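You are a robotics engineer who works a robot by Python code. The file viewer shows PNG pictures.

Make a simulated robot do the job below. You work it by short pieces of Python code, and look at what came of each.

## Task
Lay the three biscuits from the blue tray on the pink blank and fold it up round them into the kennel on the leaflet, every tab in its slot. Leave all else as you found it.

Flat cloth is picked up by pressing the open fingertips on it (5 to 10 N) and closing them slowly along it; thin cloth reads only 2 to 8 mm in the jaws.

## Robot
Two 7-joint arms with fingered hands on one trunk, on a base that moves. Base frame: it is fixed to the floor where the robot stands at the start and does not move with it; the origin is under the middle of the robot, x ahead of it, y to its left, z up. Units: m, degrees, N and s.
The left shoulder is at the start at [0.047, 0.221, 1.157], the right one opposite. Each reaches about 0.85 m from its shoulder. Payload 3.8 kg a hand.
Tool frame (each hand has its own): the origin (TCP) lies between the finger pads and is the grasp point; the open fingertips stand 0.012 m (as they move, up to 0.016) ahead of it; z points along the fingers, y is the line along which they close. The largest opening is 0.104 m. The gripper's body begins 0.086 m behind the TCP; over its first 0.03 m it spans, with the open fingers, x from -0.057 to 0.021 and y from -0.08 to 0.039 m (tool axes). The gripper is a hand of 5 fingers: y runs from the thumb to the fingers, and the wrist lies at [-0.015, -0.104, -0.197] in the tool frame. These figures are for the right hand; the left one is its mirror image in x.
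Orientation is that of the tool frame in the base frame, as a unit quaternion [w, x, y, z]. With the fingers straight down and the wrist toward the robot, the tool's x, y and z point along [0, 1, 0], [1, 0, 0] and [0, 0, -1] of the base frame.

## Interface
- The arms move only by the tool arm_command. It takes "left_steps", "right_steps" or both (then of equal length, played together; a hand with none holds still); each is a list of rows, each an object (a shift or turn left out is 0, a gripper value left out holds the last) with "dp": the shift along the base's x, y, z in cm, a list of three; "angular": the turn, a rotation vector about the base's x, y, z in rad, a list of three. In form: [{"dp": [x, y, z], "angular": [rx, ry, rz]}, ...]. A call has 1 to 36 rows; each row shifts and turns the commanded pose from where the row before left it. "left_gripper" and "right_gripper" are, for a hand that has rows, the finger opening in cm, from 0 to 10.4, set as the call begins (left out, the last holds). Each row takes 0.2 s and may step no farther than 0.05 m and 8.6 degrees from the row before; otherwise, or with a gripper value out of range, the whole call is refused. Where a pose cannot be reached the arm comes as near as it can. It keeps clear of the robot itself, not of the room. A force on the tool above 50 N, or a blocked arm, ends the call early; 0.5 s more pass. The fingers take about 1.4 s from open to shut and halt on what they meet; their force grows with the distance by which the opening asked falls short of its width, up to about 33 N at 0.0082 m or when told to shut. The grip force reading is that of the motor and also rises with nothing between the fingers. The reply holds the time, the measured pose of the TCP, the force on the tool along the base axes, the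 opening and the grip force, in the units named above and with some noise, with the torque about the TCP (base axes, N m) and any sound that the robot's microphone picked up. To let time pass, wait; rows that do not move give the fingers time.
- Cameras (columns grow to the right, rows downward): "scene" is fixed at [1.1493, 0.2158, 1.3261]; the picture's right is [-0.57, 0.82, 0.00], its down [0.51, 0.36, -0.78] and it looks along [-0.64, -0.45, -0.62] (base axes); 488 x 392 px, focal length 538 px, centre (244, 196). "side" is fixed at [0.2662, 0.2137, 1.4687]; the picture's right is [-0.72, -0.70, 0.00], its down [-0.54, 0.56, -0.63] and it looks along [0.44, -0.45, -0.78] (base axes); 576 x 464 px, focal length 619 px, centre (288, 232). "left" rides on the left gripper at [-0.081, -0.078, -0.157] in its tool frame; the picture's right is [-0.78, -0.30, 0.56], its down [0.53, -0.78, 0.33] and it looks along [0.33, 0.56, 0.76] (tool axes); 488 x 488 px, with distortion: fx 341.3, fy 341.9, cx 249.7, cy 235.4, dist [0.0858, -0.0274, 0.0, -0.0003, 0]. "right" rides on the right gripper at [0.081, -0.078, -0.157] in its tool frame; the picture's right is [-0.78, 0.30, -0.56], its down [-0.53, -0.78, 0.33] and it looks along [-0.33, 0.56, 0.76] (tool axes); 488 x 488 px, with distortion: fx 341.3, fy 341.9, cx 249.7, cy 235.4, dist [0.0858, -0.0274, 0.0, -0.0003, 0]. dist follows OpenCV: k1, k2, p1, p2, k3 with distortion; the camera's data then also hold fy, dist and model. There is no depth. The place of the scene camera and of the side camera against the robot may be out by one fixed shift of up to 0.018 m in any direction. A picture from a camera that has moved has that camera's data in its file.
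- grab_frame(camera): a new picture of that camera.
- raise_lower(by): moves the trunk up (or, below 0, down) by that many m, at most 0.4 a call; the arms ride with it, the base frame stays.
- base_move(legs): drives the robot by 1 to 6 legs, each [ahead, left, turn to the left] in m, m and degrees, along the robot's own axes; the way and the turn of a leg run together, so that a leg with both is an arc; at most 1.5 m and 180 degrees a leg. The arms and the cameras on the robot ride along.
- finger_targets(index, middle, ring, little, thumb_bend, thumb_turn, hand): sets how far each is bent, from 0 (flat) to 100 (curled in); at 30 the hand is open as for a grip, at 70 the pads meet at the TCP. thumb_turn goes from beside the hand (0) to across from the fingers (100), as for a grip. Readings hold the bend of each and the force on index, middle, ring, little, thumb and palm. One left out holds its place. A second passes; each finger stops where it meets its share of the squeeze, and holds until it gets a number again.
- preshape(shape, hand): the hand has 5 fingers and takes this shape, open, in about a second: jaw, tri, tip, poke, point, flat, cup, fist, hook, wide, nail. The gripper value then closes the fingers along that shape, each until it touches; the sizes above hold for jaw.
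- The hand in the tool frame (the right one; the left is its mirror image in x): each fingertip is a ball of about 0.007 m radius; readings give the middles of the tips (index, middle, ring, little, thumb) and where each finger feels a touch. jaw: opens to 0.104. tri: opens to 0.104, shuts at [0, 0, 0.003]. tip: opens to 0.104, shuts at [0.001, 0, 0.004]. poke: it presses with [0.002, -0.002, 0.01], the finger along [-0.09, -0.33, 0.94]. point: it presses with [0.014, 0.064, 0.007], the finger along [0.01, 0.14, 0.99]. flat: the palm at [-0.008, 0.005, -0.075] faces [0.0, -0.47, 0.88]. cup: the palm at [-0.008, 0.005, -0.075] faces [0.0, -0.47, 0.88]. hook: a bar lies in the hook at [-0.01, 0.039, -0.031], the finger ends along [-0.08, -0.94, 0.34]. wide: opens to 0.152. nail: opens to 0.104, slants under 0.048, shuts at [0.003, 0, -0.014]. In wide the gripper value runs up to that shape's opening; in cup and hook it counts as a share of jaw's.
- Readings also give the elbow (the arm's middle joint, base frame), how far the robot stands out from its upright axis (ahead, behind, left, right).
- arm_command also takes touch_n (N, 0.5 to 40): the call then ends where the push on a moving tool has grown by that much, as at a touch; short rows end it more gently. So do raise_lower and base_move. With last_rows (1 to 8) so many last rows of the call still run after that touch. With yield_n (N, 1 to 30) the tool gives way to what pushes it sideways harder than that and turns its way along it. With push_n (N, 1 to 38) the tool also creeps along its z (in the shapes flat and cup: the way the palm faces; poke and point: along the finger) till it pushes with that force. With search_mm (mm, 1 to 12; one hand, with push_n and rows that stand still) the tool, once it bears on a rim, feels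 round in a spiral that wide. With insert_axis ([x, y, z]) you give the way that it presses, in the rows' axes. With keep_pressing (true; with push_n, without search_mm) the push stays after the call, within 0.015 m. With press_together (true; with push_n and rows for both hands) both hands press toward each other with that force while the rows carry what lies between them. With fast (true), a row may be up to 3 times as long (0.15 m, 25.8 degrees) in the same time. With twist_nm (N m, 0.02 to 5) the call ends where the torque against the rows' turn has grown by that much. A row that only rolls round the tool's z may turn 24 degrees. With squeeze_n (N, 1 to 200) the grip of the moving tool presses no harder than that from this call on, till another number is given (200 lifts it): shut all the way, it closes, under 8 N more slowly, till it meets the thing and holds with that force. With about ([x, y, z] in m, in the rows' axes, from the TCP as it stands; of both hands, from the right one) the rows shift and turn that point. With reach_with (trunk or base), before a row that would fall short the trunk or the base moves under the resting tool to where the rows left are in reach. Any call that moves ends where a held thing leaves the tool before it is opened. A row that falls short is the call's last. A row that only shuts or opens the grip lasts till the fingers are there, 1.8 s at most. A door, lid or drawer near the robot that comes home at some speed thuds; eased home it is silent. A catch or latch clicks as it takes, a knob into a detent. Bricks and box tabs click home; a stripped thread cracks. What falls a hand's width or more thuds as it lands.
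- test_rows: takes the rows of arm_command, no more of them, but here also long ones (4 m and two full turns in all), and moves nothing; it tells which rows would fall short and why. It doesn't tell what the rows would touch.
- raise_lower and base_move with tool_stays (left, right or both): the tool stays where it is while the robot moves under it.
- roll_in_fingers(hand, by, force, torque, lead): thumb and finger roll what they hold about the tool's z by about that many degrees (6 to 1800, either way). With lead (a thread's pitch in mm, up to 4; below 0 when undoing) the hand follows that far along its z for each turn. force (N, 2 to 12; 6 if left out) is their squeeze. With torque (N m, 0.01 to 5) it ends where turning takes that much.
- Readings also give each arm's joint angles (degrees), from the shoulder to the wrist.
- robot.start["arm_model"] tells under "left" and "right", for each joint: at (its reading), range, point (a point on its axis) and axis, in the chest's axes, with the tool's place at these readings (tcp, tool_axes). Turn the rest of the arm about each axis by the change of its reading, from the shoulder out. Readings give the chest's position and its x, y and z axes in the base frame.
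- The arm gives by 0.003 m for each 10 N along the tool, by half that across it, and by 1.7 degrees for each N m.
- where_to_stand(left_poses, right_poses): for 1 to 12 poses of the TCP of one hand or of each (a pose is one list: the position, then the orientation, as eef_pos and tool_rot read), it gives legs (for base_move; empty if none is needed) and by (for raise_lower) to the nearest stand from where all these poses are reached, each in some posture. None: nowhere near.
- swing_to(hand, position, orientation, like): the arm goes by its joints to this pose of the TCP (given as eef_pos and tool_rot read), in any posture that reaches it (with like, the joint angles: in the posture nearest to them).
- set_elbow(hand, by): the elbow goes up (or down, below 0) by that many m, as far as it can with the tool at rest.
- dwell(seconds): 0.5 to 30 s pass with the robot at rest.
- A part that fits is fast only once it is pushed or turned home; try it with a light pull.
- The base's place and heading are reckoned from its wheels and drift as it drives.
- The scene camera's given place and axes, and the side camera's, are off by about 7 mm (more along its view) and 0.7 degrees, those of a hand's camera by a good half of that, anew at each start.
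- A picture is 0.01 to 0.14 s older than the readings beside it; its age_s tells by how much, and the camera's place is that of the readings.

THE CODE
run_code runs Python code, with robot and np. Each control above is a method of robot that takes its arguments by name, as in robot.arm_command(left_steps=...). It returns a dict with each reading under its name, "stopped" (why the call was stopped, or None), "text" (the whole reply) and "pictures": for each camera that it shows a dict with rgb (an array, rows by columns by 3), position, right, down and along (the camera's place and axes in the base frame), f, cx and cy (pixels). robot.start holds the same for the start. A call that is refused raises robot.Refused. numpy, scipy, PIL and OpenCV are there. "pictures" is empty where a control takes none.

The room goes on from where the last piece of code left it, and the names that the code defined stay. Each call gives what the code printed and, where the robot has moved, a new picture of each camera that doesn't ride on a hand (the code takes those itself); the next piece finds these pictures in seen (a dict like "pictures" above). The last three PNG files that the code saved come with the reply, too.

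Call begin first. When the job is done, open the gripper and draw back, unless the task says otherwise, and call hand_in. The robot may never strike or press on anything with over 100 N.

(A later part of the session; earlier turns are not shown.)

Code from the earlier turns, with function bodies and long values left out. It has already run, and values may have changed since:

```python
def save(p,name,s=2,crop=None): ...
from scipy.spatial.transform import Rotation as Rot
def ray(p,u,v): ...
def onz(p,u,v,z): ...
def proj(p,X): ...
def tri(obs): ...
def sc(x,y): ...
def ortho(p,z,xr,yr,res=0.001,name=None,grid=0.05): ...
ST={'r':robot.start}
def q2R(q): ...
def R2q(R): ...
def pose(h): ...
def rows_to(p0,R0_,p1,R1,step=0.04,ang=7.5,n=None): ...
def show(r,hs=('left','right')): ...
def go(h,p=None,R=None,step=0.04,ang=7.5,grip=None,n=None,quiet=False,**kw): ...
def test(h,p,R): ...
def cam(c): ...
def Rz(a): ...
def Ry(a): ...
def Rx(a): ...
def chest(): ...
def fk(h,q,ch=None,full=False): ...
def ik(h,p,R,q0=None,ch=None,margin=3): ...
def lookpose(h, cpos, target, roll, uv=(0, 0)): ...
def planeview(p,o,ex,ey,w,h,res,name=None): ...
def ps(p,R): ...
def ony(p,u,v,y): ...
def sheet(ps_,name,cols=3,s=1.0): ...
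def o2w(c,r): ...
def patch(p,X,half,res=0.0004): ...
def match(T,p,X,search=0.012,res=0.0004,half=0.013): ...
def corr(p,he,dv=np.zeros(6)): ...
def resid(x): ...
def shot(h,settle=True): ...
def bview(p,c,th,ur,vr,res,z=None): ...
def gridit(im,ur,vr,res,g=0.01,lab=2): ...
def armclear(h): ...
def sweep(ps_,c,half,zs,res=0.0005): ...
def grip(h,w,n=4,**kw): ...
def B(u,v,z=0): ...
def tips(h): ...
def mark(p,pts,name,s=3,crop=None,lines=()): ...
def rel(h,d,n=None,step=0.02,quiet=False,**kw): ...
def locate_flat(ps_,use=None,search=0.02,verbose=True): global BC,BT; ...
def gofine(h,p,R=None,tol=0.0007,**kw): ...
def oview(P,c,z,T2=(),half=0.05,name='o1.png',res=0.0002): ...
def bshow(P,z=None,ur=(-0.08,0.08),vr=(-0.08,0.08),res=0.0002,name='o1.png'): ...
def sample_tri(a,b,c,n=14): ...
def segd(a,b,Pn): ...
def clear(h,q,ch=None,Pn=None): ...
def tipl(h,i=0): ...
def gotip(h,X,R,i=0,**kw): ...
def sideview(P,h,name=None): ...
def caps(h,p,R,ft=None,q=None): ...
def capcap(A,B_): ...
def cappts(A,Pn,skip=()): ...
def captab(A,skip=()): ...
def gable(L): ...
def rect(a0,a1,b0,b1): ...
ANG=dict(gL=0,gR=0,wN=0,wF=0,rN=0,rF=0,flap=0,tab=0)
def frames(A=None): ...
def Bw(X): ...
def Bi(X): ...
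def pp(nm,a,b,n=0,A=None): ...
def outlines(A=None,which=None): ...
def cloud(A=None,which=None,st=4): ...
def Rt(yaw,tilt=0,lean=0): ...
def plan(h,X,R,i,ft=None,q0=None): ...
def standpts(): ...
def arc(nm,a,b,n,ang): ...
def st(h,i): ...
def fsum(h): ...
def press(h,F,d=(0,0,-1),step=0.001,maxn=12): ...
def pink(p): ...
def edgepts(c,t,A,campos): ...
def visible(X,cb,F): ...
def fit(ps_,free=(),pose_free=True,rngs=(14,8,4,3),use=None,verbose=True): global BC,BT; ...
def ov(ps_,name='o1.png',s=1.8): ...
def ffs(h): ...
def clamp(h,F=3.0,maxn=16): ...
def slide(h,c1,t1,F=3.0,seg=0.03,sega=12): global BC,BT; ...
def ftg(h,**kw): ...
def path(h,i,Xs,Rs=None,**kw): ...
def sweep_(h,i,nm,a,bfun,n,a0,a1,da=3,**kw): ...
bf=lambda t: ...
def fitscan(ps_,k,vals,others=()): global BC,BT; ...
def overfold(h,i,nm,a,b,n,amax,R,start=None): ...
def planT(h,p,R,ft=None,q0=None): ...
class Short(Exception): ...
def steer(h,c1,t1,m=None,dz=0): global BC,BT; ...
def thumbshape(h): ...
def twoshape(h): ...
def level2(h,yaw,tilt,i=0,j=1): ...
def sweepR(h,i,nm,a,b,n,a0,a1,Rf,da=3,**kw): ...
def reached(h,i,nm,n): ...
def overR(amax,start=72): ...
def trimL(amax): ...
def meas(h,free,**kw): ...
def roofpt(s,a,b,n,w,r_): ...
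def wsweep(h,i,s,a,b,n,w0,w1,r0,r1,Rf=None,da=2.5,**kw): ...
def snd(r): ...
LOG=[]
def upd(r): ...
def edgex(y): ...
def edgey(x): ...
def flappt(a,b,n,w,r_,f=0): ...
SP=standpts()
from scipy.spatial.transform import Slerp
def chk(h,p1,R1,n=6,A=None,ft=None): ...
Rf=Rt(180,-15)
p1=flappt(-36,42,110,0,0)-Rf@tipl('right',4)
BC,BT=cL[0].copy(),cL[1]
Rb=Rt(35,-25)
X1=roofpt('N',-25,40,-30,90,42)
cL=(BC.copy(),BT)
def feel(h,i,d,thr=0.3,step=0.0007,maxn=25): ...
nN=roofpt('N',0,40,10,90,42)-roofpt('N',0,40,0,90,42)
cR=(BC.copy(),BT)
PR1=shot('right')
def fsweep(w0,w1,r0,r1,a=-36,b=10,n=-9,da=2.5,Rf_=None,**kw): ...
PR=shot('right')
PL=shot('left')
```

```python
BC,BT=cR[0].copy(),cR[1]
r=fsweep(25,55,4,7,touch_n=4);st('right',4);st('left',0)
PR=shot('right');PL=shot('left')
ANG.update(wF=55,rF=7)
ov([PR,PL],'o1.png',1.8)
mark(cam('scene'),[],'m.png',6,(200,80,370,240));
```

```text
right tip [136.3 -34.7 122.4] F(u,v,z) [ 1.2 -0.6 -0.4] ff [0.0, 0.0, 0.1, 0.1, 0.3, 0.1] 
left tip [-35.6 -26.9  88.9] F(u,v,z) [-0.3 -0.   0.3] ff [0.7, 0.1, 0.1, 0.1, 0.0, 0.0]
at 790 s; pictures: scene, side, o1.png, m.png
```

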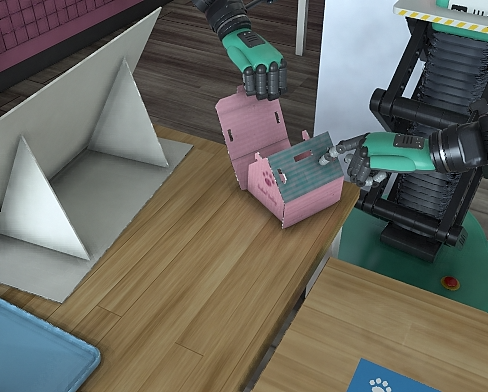

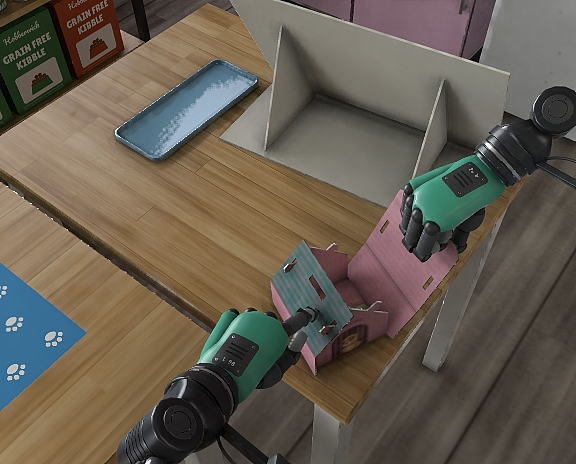

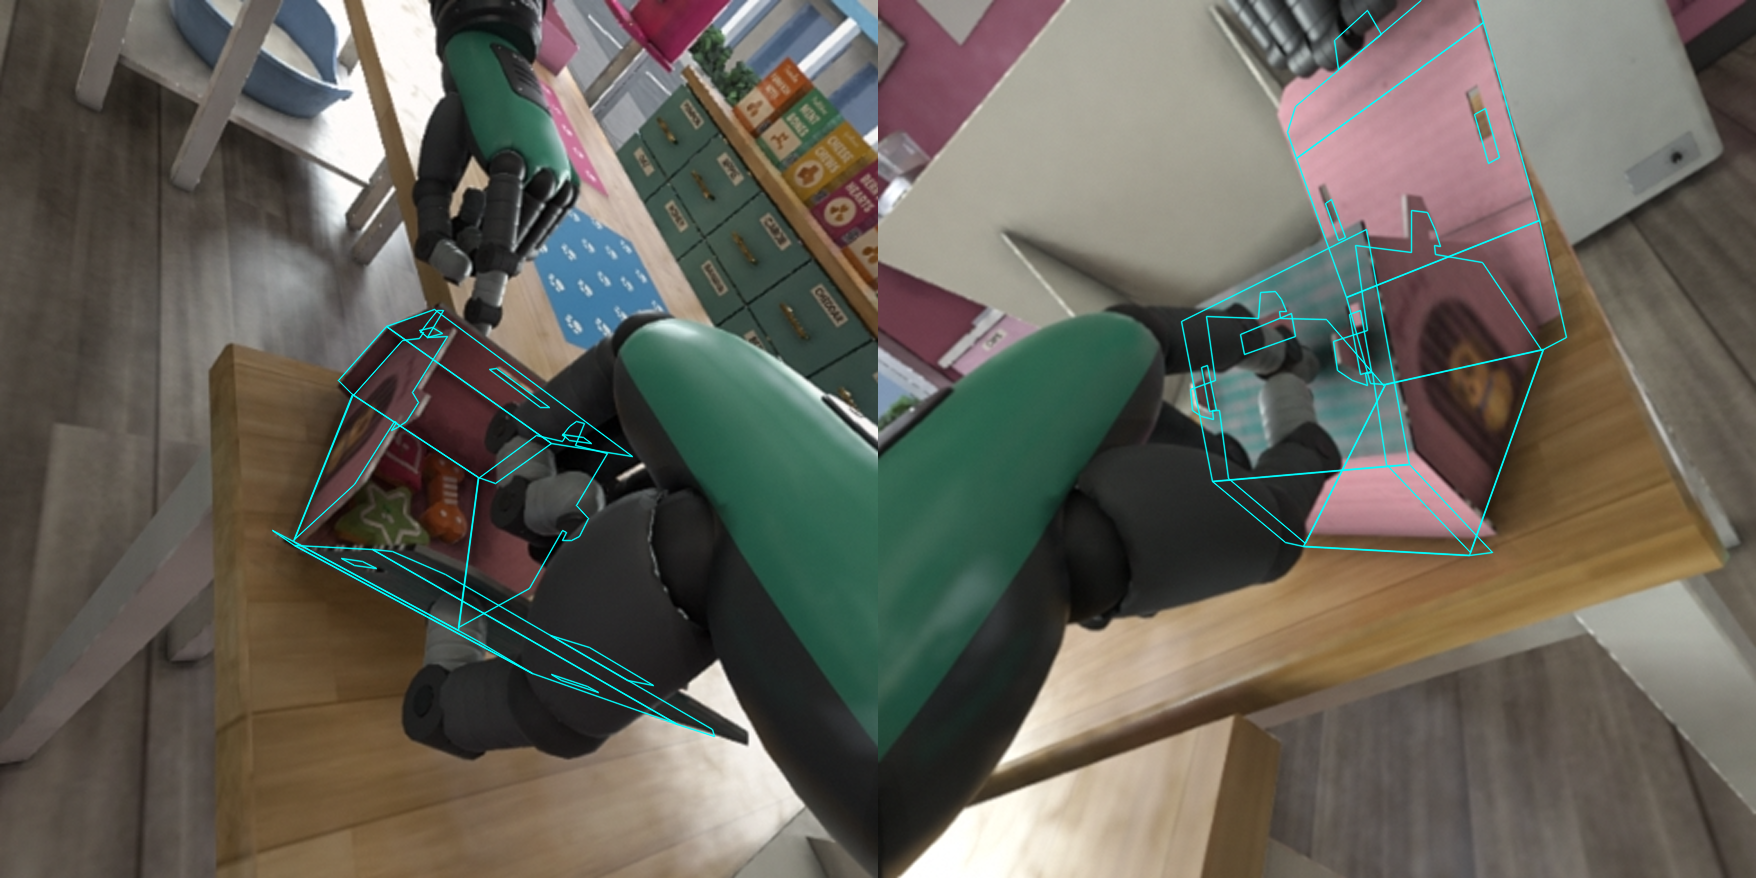

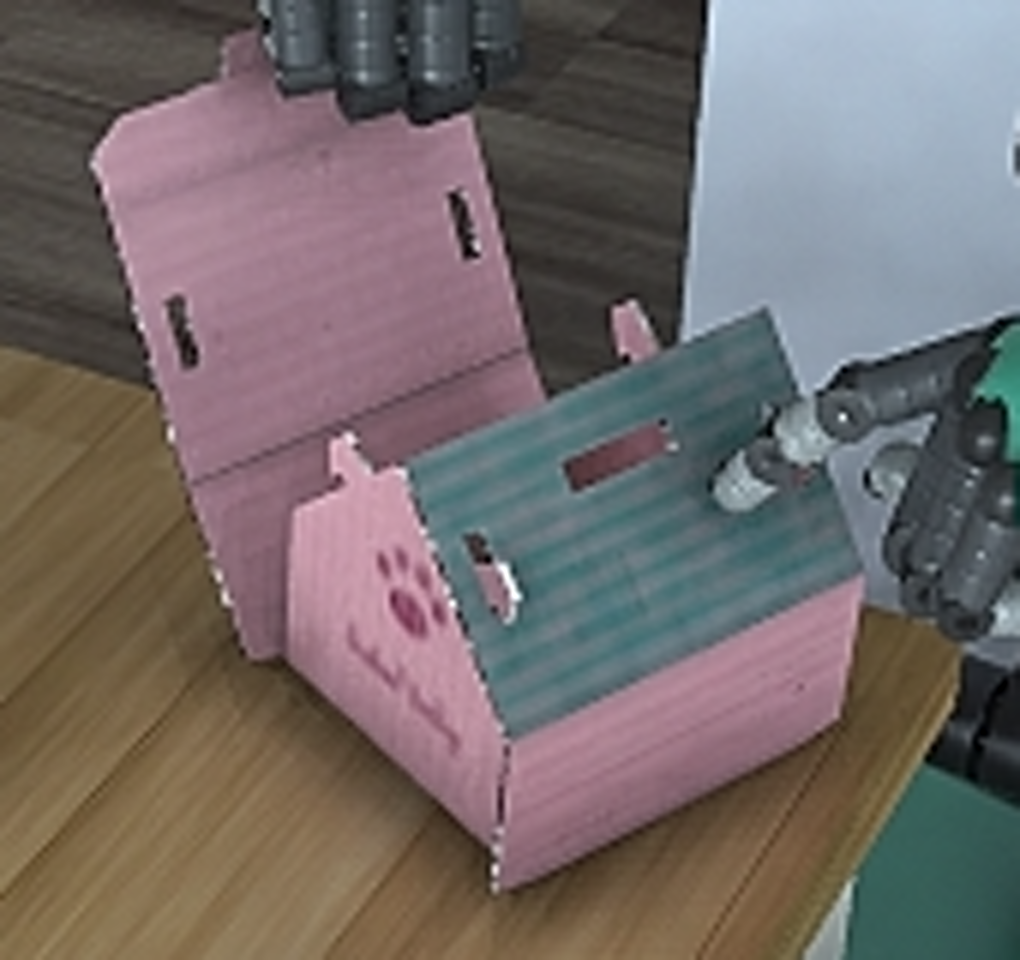

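```python
def untilt(p,phi):
    # picture as it would be if the box (leaning by phi about its near bottom edge) were level
    o=B(-55,0,0);ax=Rz(BT)@np.array([0,1.,0]);Q=Rot.from_rotvec(ax*np.radians(phi)).as_matrix()
    q=dict(p);q['position']=o+Q@(np.array(p['position'])-o)
    for k in('right','down','along'): q[k]=Q@np.array(p[k])
    return q
print([k for k in PL.keys()])
pink(PL);pink(PR)
for phi in (0,2,4,5,6,8):
    BC,BT=cL[0].copy(),cL[1];BC=B(1.5*phi,0,0);ANG.update(wF=55-phi,rF=7)
    q=untilt(PL,phi);print(phi,end=' ');fit([q],['wF','rF'],rngs=(10,6,4,3))
upd(robot.dwell(seconds=3));print(ST['r']['left_mean force'],ST['r']['right_mean force'],ST['r']['left_finger forces'],ST['r']['right_finger forces'],ST['r']['right_touch'],ST['r']['left_touch'])
PL2=shot('left');print(np.abs(PL2['rgb'].astype(float)-PL['rgb']).mean())
sheet([PL,PL2],'s.png',2,1.8)
```

```text
['position', 'right', 'down', 'along', 'f', 'cx', 'cy', 'fy', 'dist', 'model', 'age_s', 'rgb', 'tcp', 'R']
0 fit [ 0.5138 -0.1311] -110.79 {'wF': (60.1, 11, 13), 'rF': (4.2, 55, 56)} inl 103 / 123
2 fit [ 0.5135 -0.131 ] -110.35 {'wF': (55.7, 13, 13), 'rF': (6.2, 58, 64)} inl 122 / 152
4 fit [ 0.5128 -0.1307] -110.04 {'wF': (52.1, 17, 17), 'rF': (7.7, 66, 69)} inl 154 / 160
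5 fit [ 0.5124 -0.1301] -109.52 {'wF': (49.4, 14, 18), 'rF': (8.6, 61, 68)} inl 120 / 157
6 fit [ 0.5121 -0.1293] -108.97 {'wF': (46.0, 14, 15), 'rF': (10.5, 59, 68)} inl 112 / 143
8 fit [ 0.5112 -0.131 ] -109.84 {'wF': (46.9, 15, 15), 'rF': (7.6, 54, 54)} inl 94 / 117
Traceback (most recent call last):
  File "code114", line 12, in <module>
    upd(robot.dwell(seconds=3));print(ST['r']['left_mean force'],ST['r']['right_mean force'],ST['r']['left_finger forces'],ST['r']['right_finger forces'],ST['r']['right_touch'],ST['r']['left_touch'])
                                                                                                                                                          ~~~~~~~^^^^^^^^^^^^^^^
KeyError: 'right_touch'
at 793 s; pictures: scene, side
```

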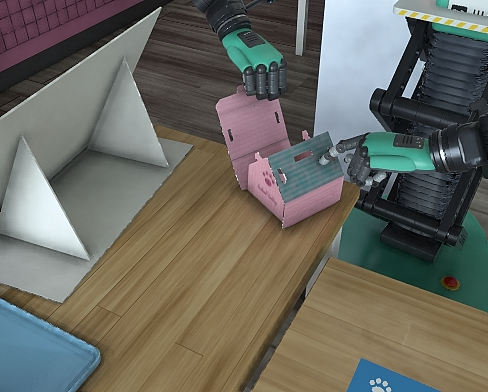

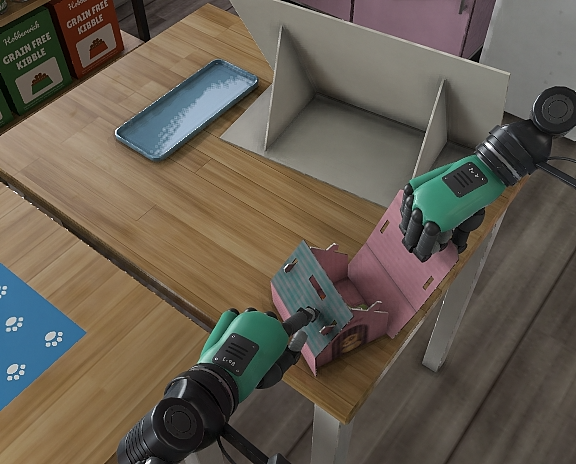

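```python
PHI=0.
def TW(X,phi=None):
    phi=PHI if phi is None else phi
    o=B(-55,0,0);ax=Rz(BT)@np.array([0,1.,0]);Q=Rot.from_rotvec(-ax*np.radians(phi)).as_matrix()
    return o+(np.array(X)-o)@Q.T
import io,contextlib
def fitphi(P,free,phis,rngs=(8,5,3)):
    global BC,BT,PHI
    b=(BC.copy(),BT,dict(ANG));res=[];pink(P)
    for phi in phis:
        BC,BT=b[0].copy(),b[1];ANG.update(b[2]);s=io.StringIO()
        with contextlib.redirect_stdout(s): fit([untilt(P,phi)],free,rngs=rngs)
        t=s.getvalue();res.append((int(t.split('inl')[1].split('/')[0]),phi,BC.copy(),BT,dict(ANG),t))
    k=max(res,key=lambda x:x[0]);PHI,BC,BT=k[1],k[2],k[3];ANG.update(k[4]);print('phi',PHI,[x[0] for x in res],k[5].strip())
def inpanel(h,i,nm):
    X=Bi(TW(tips(h)[i],-PHI));o,ea,eb,en=frames()[nm];return np.round([(X-o)@ea,(X-o)@eb,(X-o)@en],1)
BC=np.array([0.5128,-0.1307,0.7403]);BT=-110.1;ANG.update(wF=52,rF=7.7)
fitphi(PL,['wF','rF'],[2.5,3,3.5,4,4.5])
print(inpanel('right',4,'flap'))
w0=ANG['wF'];r0=ANG['rF']
def fsweep(w0,w1,r0,r1,a=-36,b=10,n=-9,da=2.5,**kw):
    k=max(1,int(np.ceil(max(abs(w1-w0),abs(r1-r0)*0.6)/da)));ts=np.linspace(0,1,k+1)[1:]
    return path('right',4,[TW(flappt(a,b,n,w0+(w1-w0)*t,r0+(r1-r0)*t)) for t in ts],**kw)
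r=fsweep(w0,74,r0,8,b=8,touch_n=4);st('right',4);st('left',0)
PR=shot('right');PL=shot('left');ANG.update(wF=74,rF=8)
fitphi(PL,['wF','rF'],[2,3,4,5,6,7])
print(inpanel('right',4,'flap'))
ov([untilt(PR,PHI),untilt(PL,PHI)],'o1.png',1.8)
```

```text
phi 3.5 [128, 148, 161, 155, 146] fit [ 0.5132 -0.1317] -110.4 {'wF': (53.5, 18, 18), 'rF': (7.3, 67, 69)} inl 161 / 163
[-35.7  -0.5  -7.9]
right tip [ 82.4 -36.6 148.5] F(u,v,z) [-0.3 -0.3  0.3] ff [0.0, 0.0, 0.7, 0.0, 0.8, 0.1] 
left tip [-43.9 -28.1  90.3] F(u,v,z) [-0.8 -0.3  0.8] ff [0.5, 0.0, 0.1, 0.1, 0.0, 0.0] 
phi 5 [112, 122, 132, 164, 129, 110] fit [ 0.5122 -0.1337] -110.58 {'wF': (73.7, 18, 18), 'rF': (5.7, 67, 70)} inl 164 / 171
[-36.2   4.   -7. ]
at 797 s; pictures: scene, side, o1.png
```

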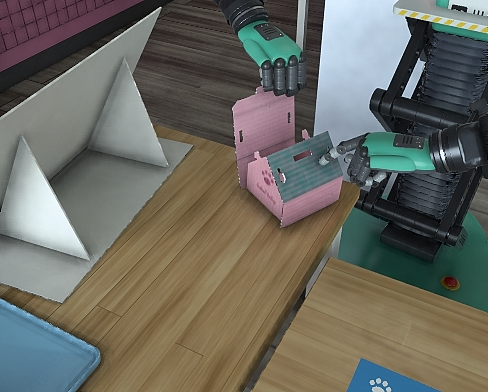

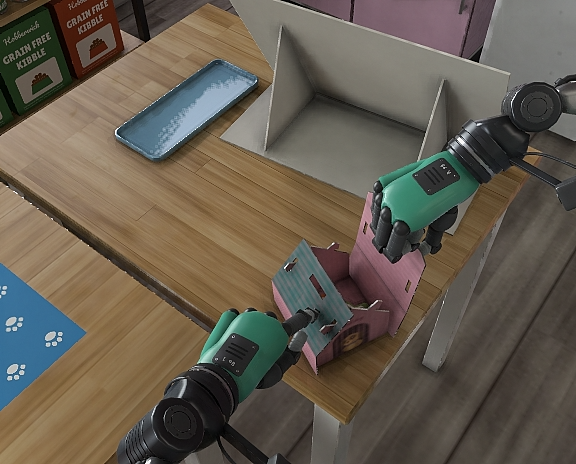

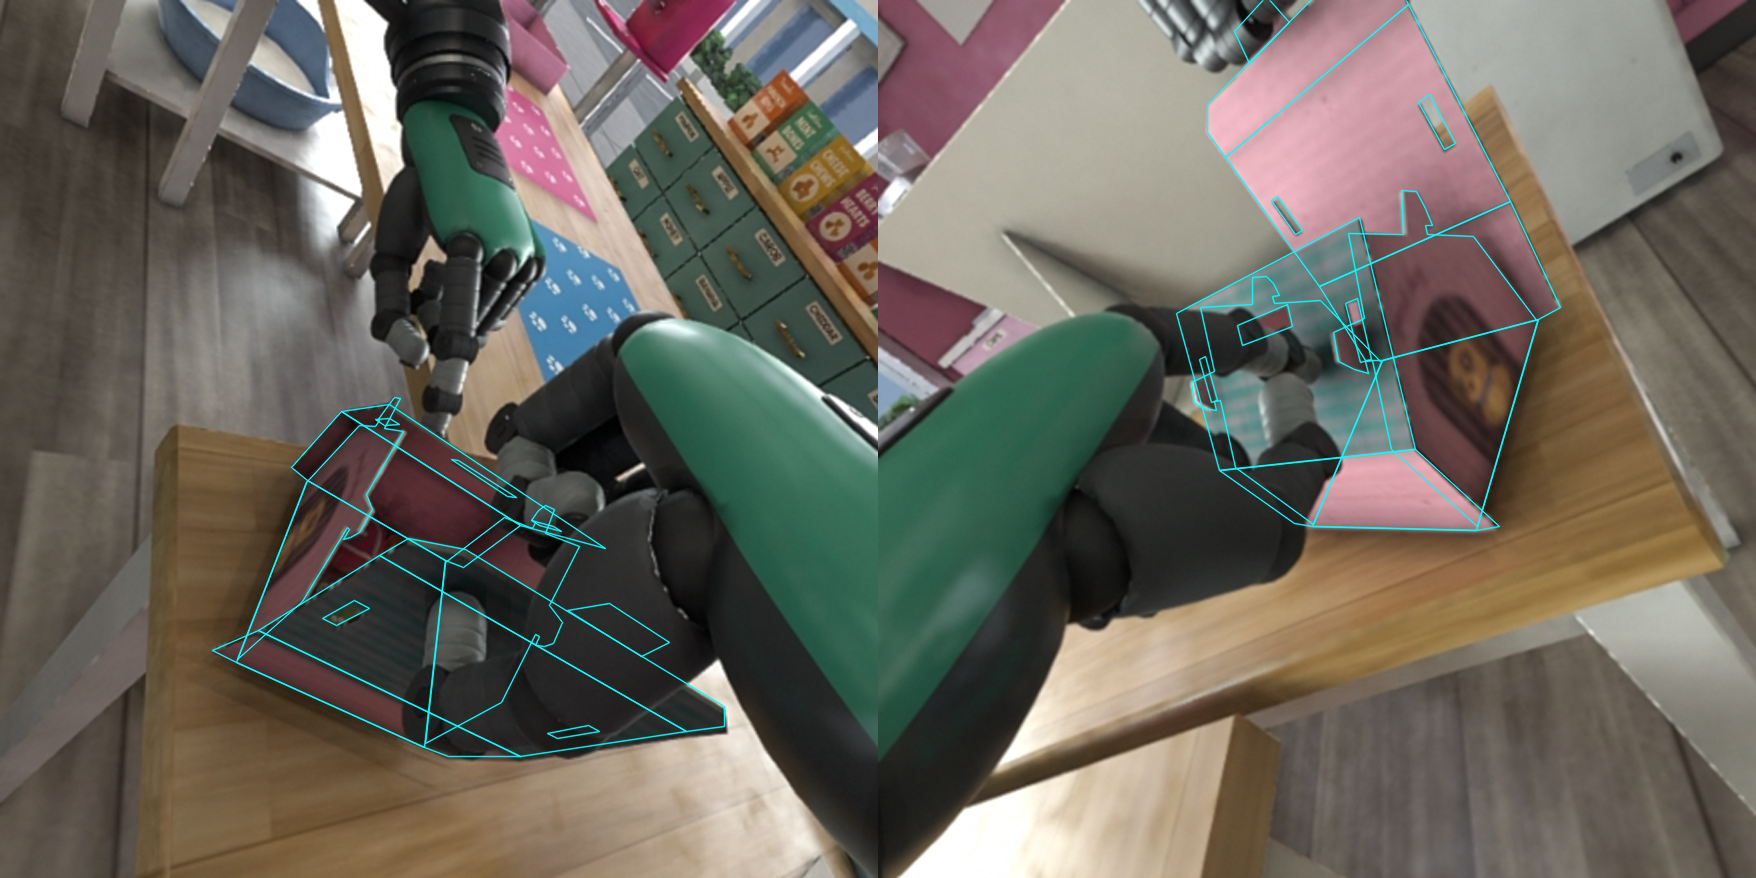

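```python
Xs=[]
for t in np.linspace(0,1,13)[1:]:
    Xs.append(TW(flappt(-36,5+5*t,-9,74-30*t,6-4*t),5*(1-min(1,t*1.6))))
r=path('right',4,Xs,touch_n=3);st('right',4);st('left',0)
PL=shot('left');PR=shot('right');ANG.update(wF=50,rF=3)
fitphi(PL,['wF','rF'],[0,1,2],rngs=(14,8,5,3))
print(inpanel('right',4,'flap'))
ov([untilt(PR,PHI),untilt(PL,PHI)],'o1.png',1.8)
```

```text
right tip [165.6 -35.7 100.3] F(u,v,z) [-0.8 -0.2 -0.1] ff [0.1, 0.0, 0.0, 0.0, 0.0, 0.0] 
left tip [-45.3 -27.9  89.9] F(u,v,z) [ 0.1  0.8 -0.4] ff [0.0, 0.0, 0.0, 0.1, 0.0, 0.0] 
phi 0 [162, 147, 130] fit [ 0.5135 -0.1326] -110.75 {'wF': (45.1, 18, 18), 'rF': (0.1, 56, 58)} inl 162 / 169
[-35.9  12.9  -8.6]
at 802 s; pictures: scene, side, o1.png
```

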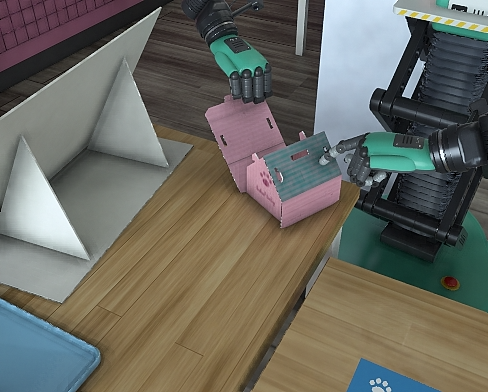

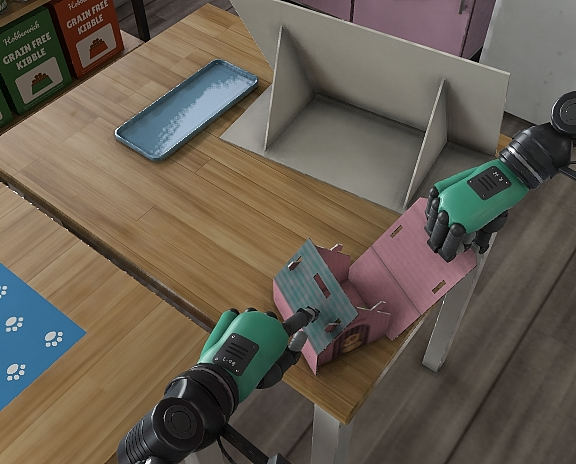

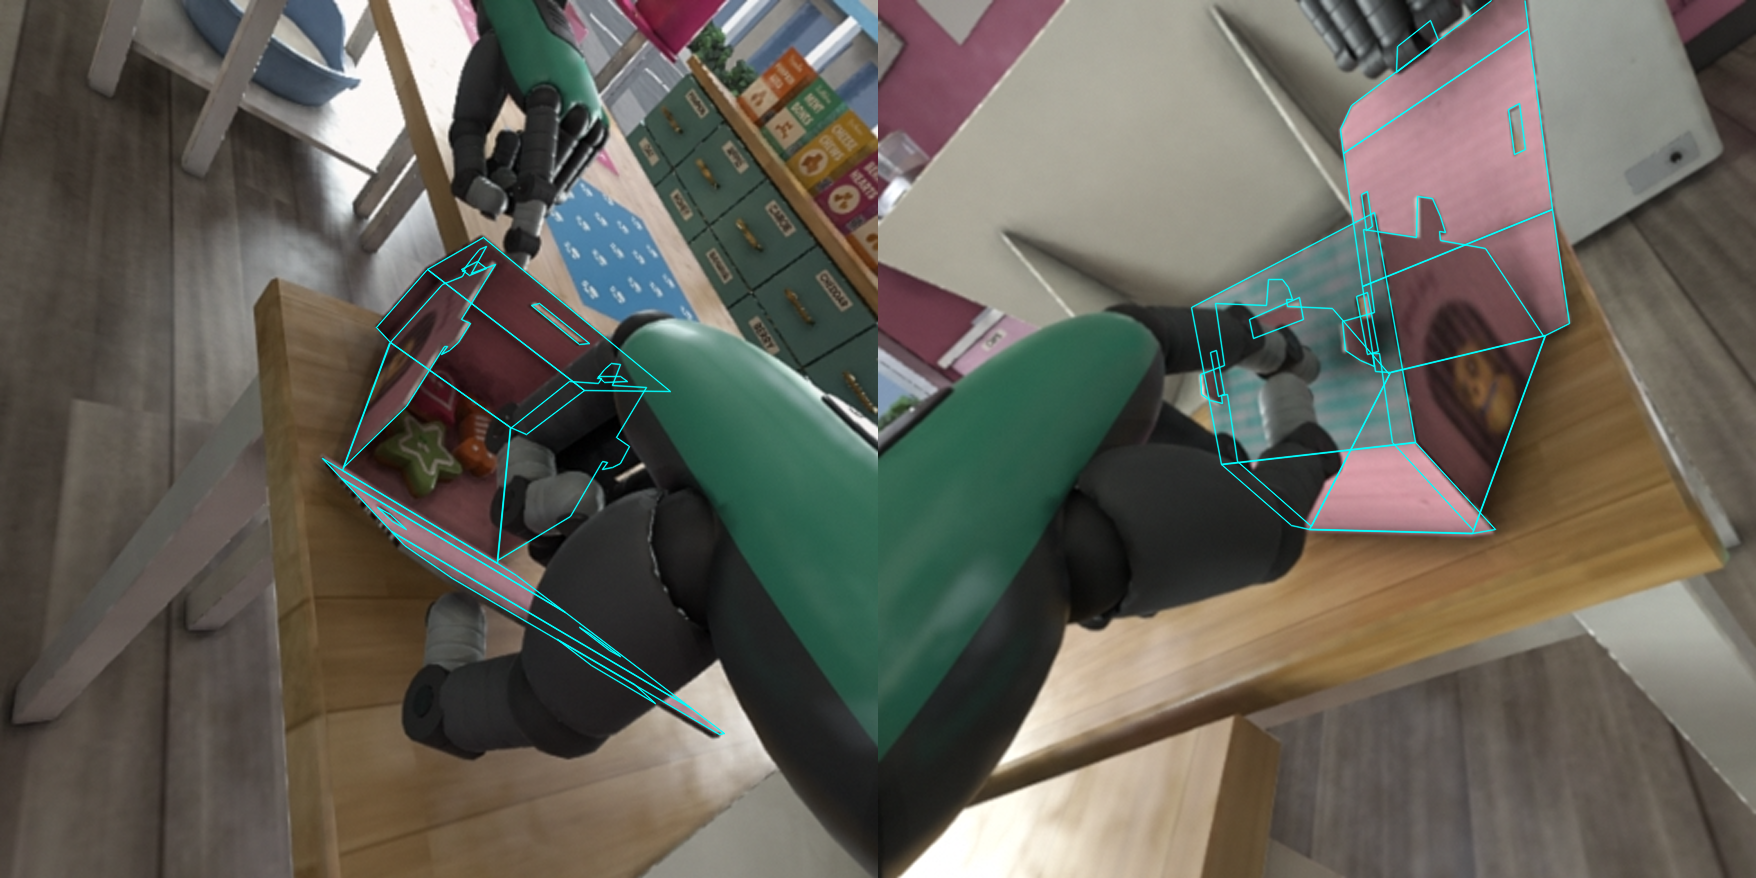

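```python
PHI=0;cL=(BC.copy(),BT)
r=path('right',4,[flappt(-36,b,-11,45,0) for b in (18,26,34,44,56)],touch_n=3);st('right',4)
d=Rz(BT)@np.array([0.05,-0.03,0.02]);rel('right',d,step=0.012,quiet=True,touch_n=3)
upd(robot.preshape(shape='point',hand='right'));upd(robot.dwell(seconds=1.5))
print(ST['r']['right_bend'],ST['r']['right_fingertips'],Bi(tips('right')).round())
PL=shot('left');PR=shot('right')
fit([PR],['wF','rF'],rngs=(8,5,3));cR=(BC.copy(),BT)
fit([PL],['wF','rF'],rngs=(8,5,3));cL=(BC.copy(),BT)
Rb=Rt(35,-32)
r=path('left',0,[roofpt('N',0,36,-22,90,42)],[Rb],touch_n=3)
r=path('left',0,[roofpt('N',0,36,-12,90,42)],touch_n=3)
nN=roofpt('N',0,40,10,90,42)-roofpt('N',0,40,0,90,42)
feel('left',0,nN,thr=0.2,step=0.0005)
q0=None
for w,r_,tl,b in [(43,0,-58,72),(60,6,-52,70),(75,7,-45,68),(90,9,-40,66),(90,30,-33,64),(90,46,-28,64)]:
    X=roofpt('F',0,b,-8.5,w,r_);P=plan('right',X,Rt(168,tl),0,None,q0);q0=P['q'];A={'wF':w,'rF':r_}
    pl,Rl=pose('left');CL=caps('left',pl,Rl)
    print(w,r_,'e',P['e'],'stand',cappts(P['C'],SP),'panel',cappts(P['C'],cloud(A,['rF','flap','tab']),skip=('index',)),'tab',captab(P['C']),'left-vs-flap',cappts(CL,cloud(A,['rF','flap','tab'])),np.round(P['q']))
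print(ST['r']['right_joint angles'])
```

```text
right tip [199.8 -36.6 126.3] F(u,v,z) [0.4 0.4 0.7] ff [0.0, 0.0, 0.0, 0.0, 0.1, 0.1] 
[29.0, 100.0, 100.0, 100.0, 98.0, 87.0] [[0.0142, 0.0626, 0.0006], [-0.0096, -0.0063, -0.0577], [-0.0249, -0.0102, -0.0609], [-0.0368, -0.0089, -0.0678], [0.0175, 0.0312, -0.027]] [[158. -79. 154.]
 [240. -55. 193.]
 [244. -40. 195.]
 [245. -28. 202.]
 [195. -82. 173.]]
fit [ 0.5141 -0.1303] -111.3 {'wF': (45.1, 0, 0), 'rF': (0.1, 0, 0)} inl 130 / 164
fit [ 0.5136 -0.1328] -110.77 {'wF': (45.1, 18, 18), 'rF': (0.1, 57, 58)} inl 168 / 179
feel 6 left tip [-37.7   0.9  87.7] F(u,v,z) [ 0.2 -0.2  0.3] ff [0.3, 0.0, 0.0, 0.0, 0.0, 0.1] 
43 0 e 0.0 stand (0.085, 'littlep') panel (0.006, 'indexp') tab (-0.003, 'wrist') left-vs-flap (0.135, 'index') [  14.   48.  -25.   62.  163.  -70. -124.]
60 6 e 0.0 stand (0.085, 'wrist') panel (0.017, 'indexp') tab (0.048, 'thumbbase') left-vs-flap (0.119, 'index') [  11.   54.  -25.   78.  162.  -56. -118.]
75 7 e 0.0 stand (0.075, 'wrist') panel (0.023, 'indexp') tab (0.073, 'thumbbase') left-vs-flap (0.103, 'index') [  14.   60.  -29.   88.  157.  -45. -109.]
90 9 e 0.0 stand (0.073, 'wrist') panel (0.03, 'indexp') tab (0.085, 'thumbbase') left-vs-flap (0.079, 'index') [  21.   61.  -36.   93.  150.  -37. -100.]
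90 30 e 0.0 stand (0.068, 'wrist') panel (0.036, 'indexp') tab (0.092, 'thumbbase') left-vs-flap (0.053, 'indexp') [ 30.  63. -46.  96. 139. -31. -86.]
90 46 e 0.0 stand (0.065, 'wrist') panel (0.035, 'thumb') tab (0.093, 'thumbbase') left-vs-flap (0.021, 'indexp') [ 38.  63. -54.  97. 128. -28. -74.]
[74.9, 92.5, -88.2, 111.5, 138.3, -46.8, -80.5]
at 817 s; pictures: scene, side
```

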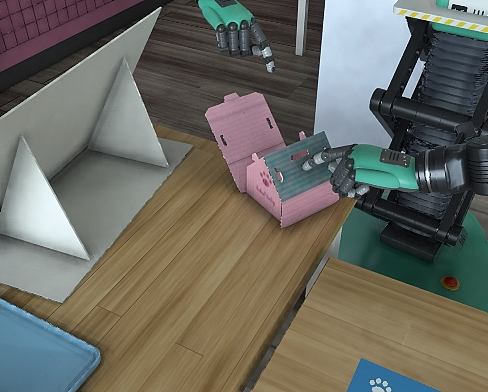

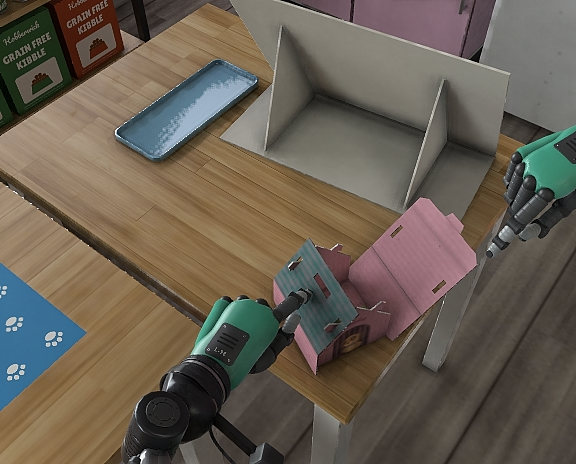

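```python
def chkseq(h,i,seq,n=3,A=None,skip=()):
    p0,R0=pose(h);q0=None;o='left' if h=='right' else 'right';po,Ro=pose(o);CO=caps(o,po,Ro,q=np.array(ST['r'][o+'_joint angles']));cl=cloud(A)
    for X,R1 in seq:
        p1=np.array(X)-R1@tipl(h,i);sl=Slerp([0,1],Rot.from_matrix([R0,R1]))
        for t in np.linspace(0,1,n+1)[1:]:
            P=planT(h,p0+(p1-p0)*t,sl(t).as_matrix(),None,q0=q0);q0=P['q'];print(round(t,2),'e',P['e'],'box',cappts(P['C'],cl,skip=skip),'stand',cappts(P['C'],SP),'other',capcap(P['C'],CO),'tab',captab(P['C']),np.round(q0))
        p0,R0=p1,R1
Rs_=Rt(170,-44)
seq=[(B(215,-70,125),Rt(170,-30)),(B(205,-5,90),Rs_),(roofpt('F',0,88,-12,45,0),Rs_)]
chkseq('right',0,seq)
```

```text
0.33 e 0.0 box (0.034, 'index') stand (0.099, 'knuck') other (0.219, 'index', 'index') tab (0.138, 'index') [ 74.  95. -93. 110. 150. -44. -94.]
0.67 e 0.0 box (0.035, 'index') stand (0.102, 'knuck') other (0.234, 'index', 'index') tab (0.128, 'thumbbase') [  76.   96. -101.  107.  163.  -44. -107.]
1.0 e 0.0 box (0.045, 'index') stand (0.108, 'knuck') other (0.25, 'index', 'index') tab (0.108, 'thumbbase') [ 119.  101. -143.  103.  163.  -48. -111.]
0.33 e 0.026 box (0.036, 'index') stand (0.093, 'knuck') other (0.24, 'index', 'index') tab (0.087, 'thumbbase') [ 122.  102. -146.  102.  163.  -47. -111.]
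0.67 e 0.053 box (0.033, 'index') stand (0.08, 'knuck') other (0.233, 'index', 'index') tab (0.066, 'thumbbase') [ 123.  103. -146.  103.  163.  -47. -111.]
1.0 e 0.082 box (0.035, 'index') stand (0.068, 'knuck') other (0.228, 'index', 'index') tab (0.045, 'thumbbase') [ 125.  104. -146.  103.  163.  -46. -111.]
0.33 e 0.083 box (0.025, 'index') stand (0.07, 'knuck') other (0.214, 'index', 'index') tab (0.046, 'thumbbase') [ 124.  103. -146.  104.  163.  -44. -110.]
0.67 e 0.086 box (0.015, 'index') stand (0.075, 'knuck') other (0.201, 'index', 'index') tab (0.047, 'thumbbase') [ 124.  102. -146.  106.  163.  -42. -109.]
1.0 e 0.088 box (0.004, 'index') stand (0.075, 'palm') other (0.188, 'index', 'index') tab (0.048, 'thumbbase') [ 124.  101. -146.  107.  163.  -40. -108.]
at 817 s; pictures: none, as the robot has not moved
```

```python
X=roofpt('F',0,88,-9,45,0);qc=np.array(ST['r']['right_joint angles']);cl=cloud(None,['rF','flap','tab','wF'])
for yaw in (190,170,150,130,110):
  for tl in (-30,-44):
    for q0 in (qc,np.array([30,55,-40,85,140,-50,-100]),np.array([60,70,-80,100,-20,45,70])):
        P=plan('right',X,Rt(yaw,tl),0,None,q0)
        print(yaw,tl,'e',P['e'],'panel',cappts(P['C'],cl),cappts(P['C'],cl,skip=('index',)),'stand',cappts(P['C'],SP)[0],np.round(P['q']))
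```

```text
190 -30 e 0.0 panel (-0.006, 'index') (0.002, 'indexp') stand 0.005 [  62.   64.  -81.   64.  159.  -71. -113.]
190 -30 e 0.0 panel (-0.006, 'index') (0.002, 'indexp') stand 0.005 [  39.   58.  -42.   64.  137.  -77. -103.]
190 -30 e 0.0 panel (-0.006, 'index') (0.002, 'indexp') stand 0.005 [ 62.  64. -81.  64. -21.  71.  67.]
190 -44 e 0.0 panel (0.001, 'index') (0.005, 'indexp') stand 0.009 [  50.   54.  -66.   47.  163.  -85. -119.]
190 -44 e 0.0 panel (0.001, 'index') (0.005, 'indexp') stand 0.009 [  39.   48.  -39.   47.  144.  -88. -112.]
190 -44 e 0.0 panel (0.001, 'index') (0.005, 'indexp') stand 0.009 [ 55.  55. -76.  47. -10.  84.  59.]
170 -30 e 0.0 panel (-0.005, 'index') (0.002, 'indexp') stand 0.063 [  30.   77.  -53.   88.  163.  -45. -109.]
170 -30 e 0.0 panel (-0.005, 'index') (0.002, 'indexp') stand 0.063 [  16.   73.  -34.   88.  153.  -47. -103.]
170 -30 e 0.0 panel (-0.005, 'index') (0.002, 'indexp') stand 0.063 [ 53.  79. -80.  88.  -7.  44.  65.]
170 -44 e 0.0 panel (0.001, 'index') (0.006, 'indexp') stand 0.075 [  13.   63.  -31.   77.  163.  -58. -116.]
170 -44 e 0.0 panel (0.001, 'index') (0.006, 'indexp') stand 0.075 [  10.   61.  -25.   77.  158.  -59. -113.]
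170 -44 e 0.0 panel (0.001, 'index') (0.006, 'indexp') stand 0.075 [ 43.  72. -74.  77.   9.  57.  49.]
150 -30 e 0.029 panel (-0.007, 'index') (0.002, 'indexp') stand 0.092 [ 120.   99. -146.  114.  163.  -15. -100.]
150 -30 e 0.0 panel (-0.007, 'index') (0.002, 'indexp') stand 0.092 [-25.  68.   4. 107. 141. -22. -89.]
150 -30 e 0.0 panel (-0.007, 'index') (0.002, 'indexp') stand 0.092 [ 50.  89. -85. 107.  31.  21.  35.]
150 -44 e 0.0 panel (-0.0, 'index') (0.004, 'indexp') stand 0.102 [ -18.   56.   -1.   98.  161.  -33. -117.]
150 -44 e 0.0 panel (-0.0, 'index') (0.004, 'indexp') stand 0.102 [ -18.   50.    3.   98.  147.  -36. -108.]
150 -44 e 0.0 panel (-0.0, 'index') (0.004, 'indexp') stand 0.102 [ 38.  82. -80.  98.  45.  40.  18.]
130 -30 e 0.0 panel (-0.006, 'index') (0.0, 'indexp') stand 0.12 [  62.   91. -103.  122.  116.   25.  -45.]
130 -30 e 0.0 panel (-0.006, 'index') (0.0, 'indexp') stand 0.12 [-38.  67.   7. 122. 153.   8. -98.]
130 -30 e 0.0 panel (-0.006, 'index') (0.0, 'indexp') stand 0.12 [ 51.  91. -91. 122. -64. -25. 136.]
130 -44 e 0.0 panel (-0.002, 'index') (0.002, 'indexp') stand 0.133 [  53.   84. -103.  113.   93.   44.  -26.]
130 -44 e 0.0 panel (-0.002, 'index') (0.002, 'indexp') stand 0.133 [ -29.   36.    8.  113.  138.  -13. -105.]
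130 -44 e 0.0 panel (-0.002, 'index') (0.002, 'indexp') stand 0.133 [ 36.  84. -85. 113.  92.  43. -26.]
110 -30 e 0.0 panel (-0.007, 'index') (0.002, 'indexp') stand 0.142 [  55.   84. -100.  131.  144.   54.  -66.]
110 -30 e 0.0 panel (-0.007, 'index') (0.002, 'indexp') stand 0.142 [ -29.   55.   -5.  131.  152.   37. -104.]
110 -30 e 0.0 panel (-0.007, 'index') (0.002, 'indexp') stand 0.142 [ 43.  84. -87. 131. -36. -54. 113.]
110 -44 e 0.0 panel (-0.005, 'index') (0.005, 'indexp') stand 0.142 [ 46.  77. -99. 122. 121.  65. -52.]
110 -44 e 0.0 panel (-0.005, 'index') (0.005, 'indexp') stand 0.142 [ -31.   19.    3.  122.  127.    8. -109.]
110 -44 e 0.0 panel (-0.005, 'index') (0.005, 'indexp') stand 0.142 [  2.  73. -51. 122. -63. -56. 122.]
at 817 s; pictures: none, as the robot has not moved
```

```python
print(ST['r']['right_elbow'])
r=upd(robot.set_elbow(hand='right',by=-0.08));print(r['right_elbow'],r['right_joint angles'])
def testseq(h,i,seq):
    p0,R0=pose(h);rows=[]
    for X,R1 in seq:
        p1=np.array(X)-R1@tipl(h,i);rows+=rows_to(p0,R0,p1,R1,0.04,7.5);p0,R0=p1,R1
    r=robot.test_rows(**{h+'_steps':rows[:36]});print(len(rows),r['text'])
Rs_=Rt(163,-44)
seq=[(B(215,-70,125),Rt(165,-30)),(B(205,-15,90),Rs_),(roofpt('F',0,88,-12,45,0),Rs_)]
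chkseq('right',0,seq)
testseq('right',0,seq+[(roofpt('F',0,66,-8.5,90,9),Rt(170,-36)),(roofpt('F',0,64,-8.5,90,46),Rt(172,-28))])
```

```text
[0.0353, -0.5405, 1.1558]
  NEW KEY right hand out of reach, approached as far as the arm can : row 1
Traceback (most recent call last):
  File "code120", line 2, in <module>
    r=upd(robot.set_elbow(hand='right',by=-0.08));print(r['right_elbow'],r['right_joint angles'])
  File "code100", line 10, in upd
    return _upd0(r)
  File "code78", line 6, in upd
    if 'out of reach' in k: raise Short(k+': '+str(r[k]))
                            ^^^^^^^^^^^^^^^^^^^^^^^^^^^^^
Short: right hand out of reach, approached as far as the arm can: row 1
at 819 s; pictures: scene, side
```

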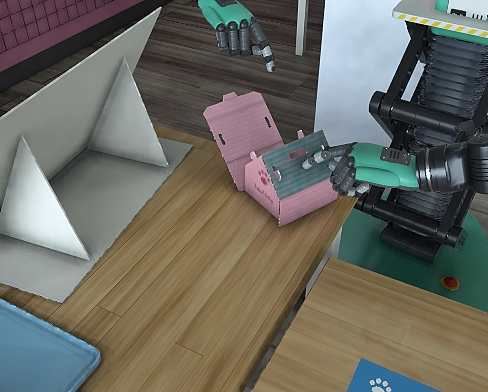

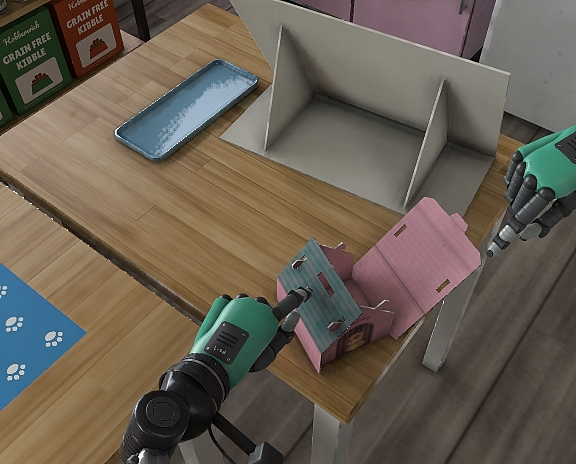

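```python
print(LOG[-1])
r=path('left',0,[roofpt('N',0,36,-45,90,42)])
PL=shot('left');BC=B(7,0,0);fit([PL],['wF','rF'],rngs=(14,8,5,3));cL=(BC.copy(),BT)
ov([PL],'o1.png',1.8)
```

```text
time: 819.2
left_eef_pos: [0.5271, -0.042, 0.7948]
left_tool_rot: [0.273, 0.954, 0.118, 0.035]
left_force: [-0.8, 0.6, -1.8]
left_ft_torque: [-0.13, -0.08, 0.09]
left_grip_width: 0.0
left_grasp_force: 0.0
left_shape: point
left_bend: [29.0, 100.0, 100.0, 100.0, 99.0, 87.0]
left_finger forces: [0.0, 0.0, 0.0, 0.0, 0.0, 0.0]
left_fingertips: [[-0.0144, 0.0628, 0.0], [0.0097, -0.0064, -0.0573], [0.0239, -0.0082, -0.0621], [0.0375, -0.0094, -0.0665], [-0.0173, 0.0308, -0.0267]]
left_joint angles: [51.3, 31.0, -59.9, 75.6, 118.3, -39.7, -76.4]
left_elbow: [0.2242, 0.3223, 0.9697]
right_eef_pos: [0.3738, -0.3148, 0.8774]
right_tool_rot: [0.021, 0.177, 0.976, 0.128]
right_force: [-1.7, -0.1, -1.3]
right_ft_torque: [0.03, -0.1, -0.08]
right_grip_width: 0.0958
right_grasp_force: 0.1
right_shape: point
right_bend: [29.0, 100.0, 100.0, 100.0, 98.0, 87.0]
right_finger forces: [0.0, 0.0, 0.0, 0.1, 0.0, 0.0]
right_fingertips: [[0.0142, 0.0626, 0.0006], [-0.0096, -0.0063, -0.0577], [-0.0249, -0.0102, -0.0609], [-0.0368, -0.0089, -0.0678], [0.0175, 0.0312, -0.027]]
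right_joint angles: [100.9, 94.0, -111.3, 112.7, 136.2, -48.7, -78.2]
right_elbow: [0.0319, -0.5386, 1.1392]
right hand out of reach, approached as far as the arm can: row 1
trunk travel left (down, up): [-0.227, 0.229]
robot x, y, heading: [-0.0179, -0.0253, -0.4]
stands out: [0.602, 0.369, 0.429, 0.576]
chest position: [-0.0118, -0.0229, 1.1542]
chest axes: [[0.9905, -0.009, -0.1373], [0.0091, 1.0, 0.0001], [0.1373, -0.0013, 0.9905]]
fit [ 0.51   -0.1352] -110.7 {'wF': (43.5, 17, 18), 'rF': (0.3, 47, 47)} inl 173 / 185
at 821 s; pictures: scene, side, o1.png
```

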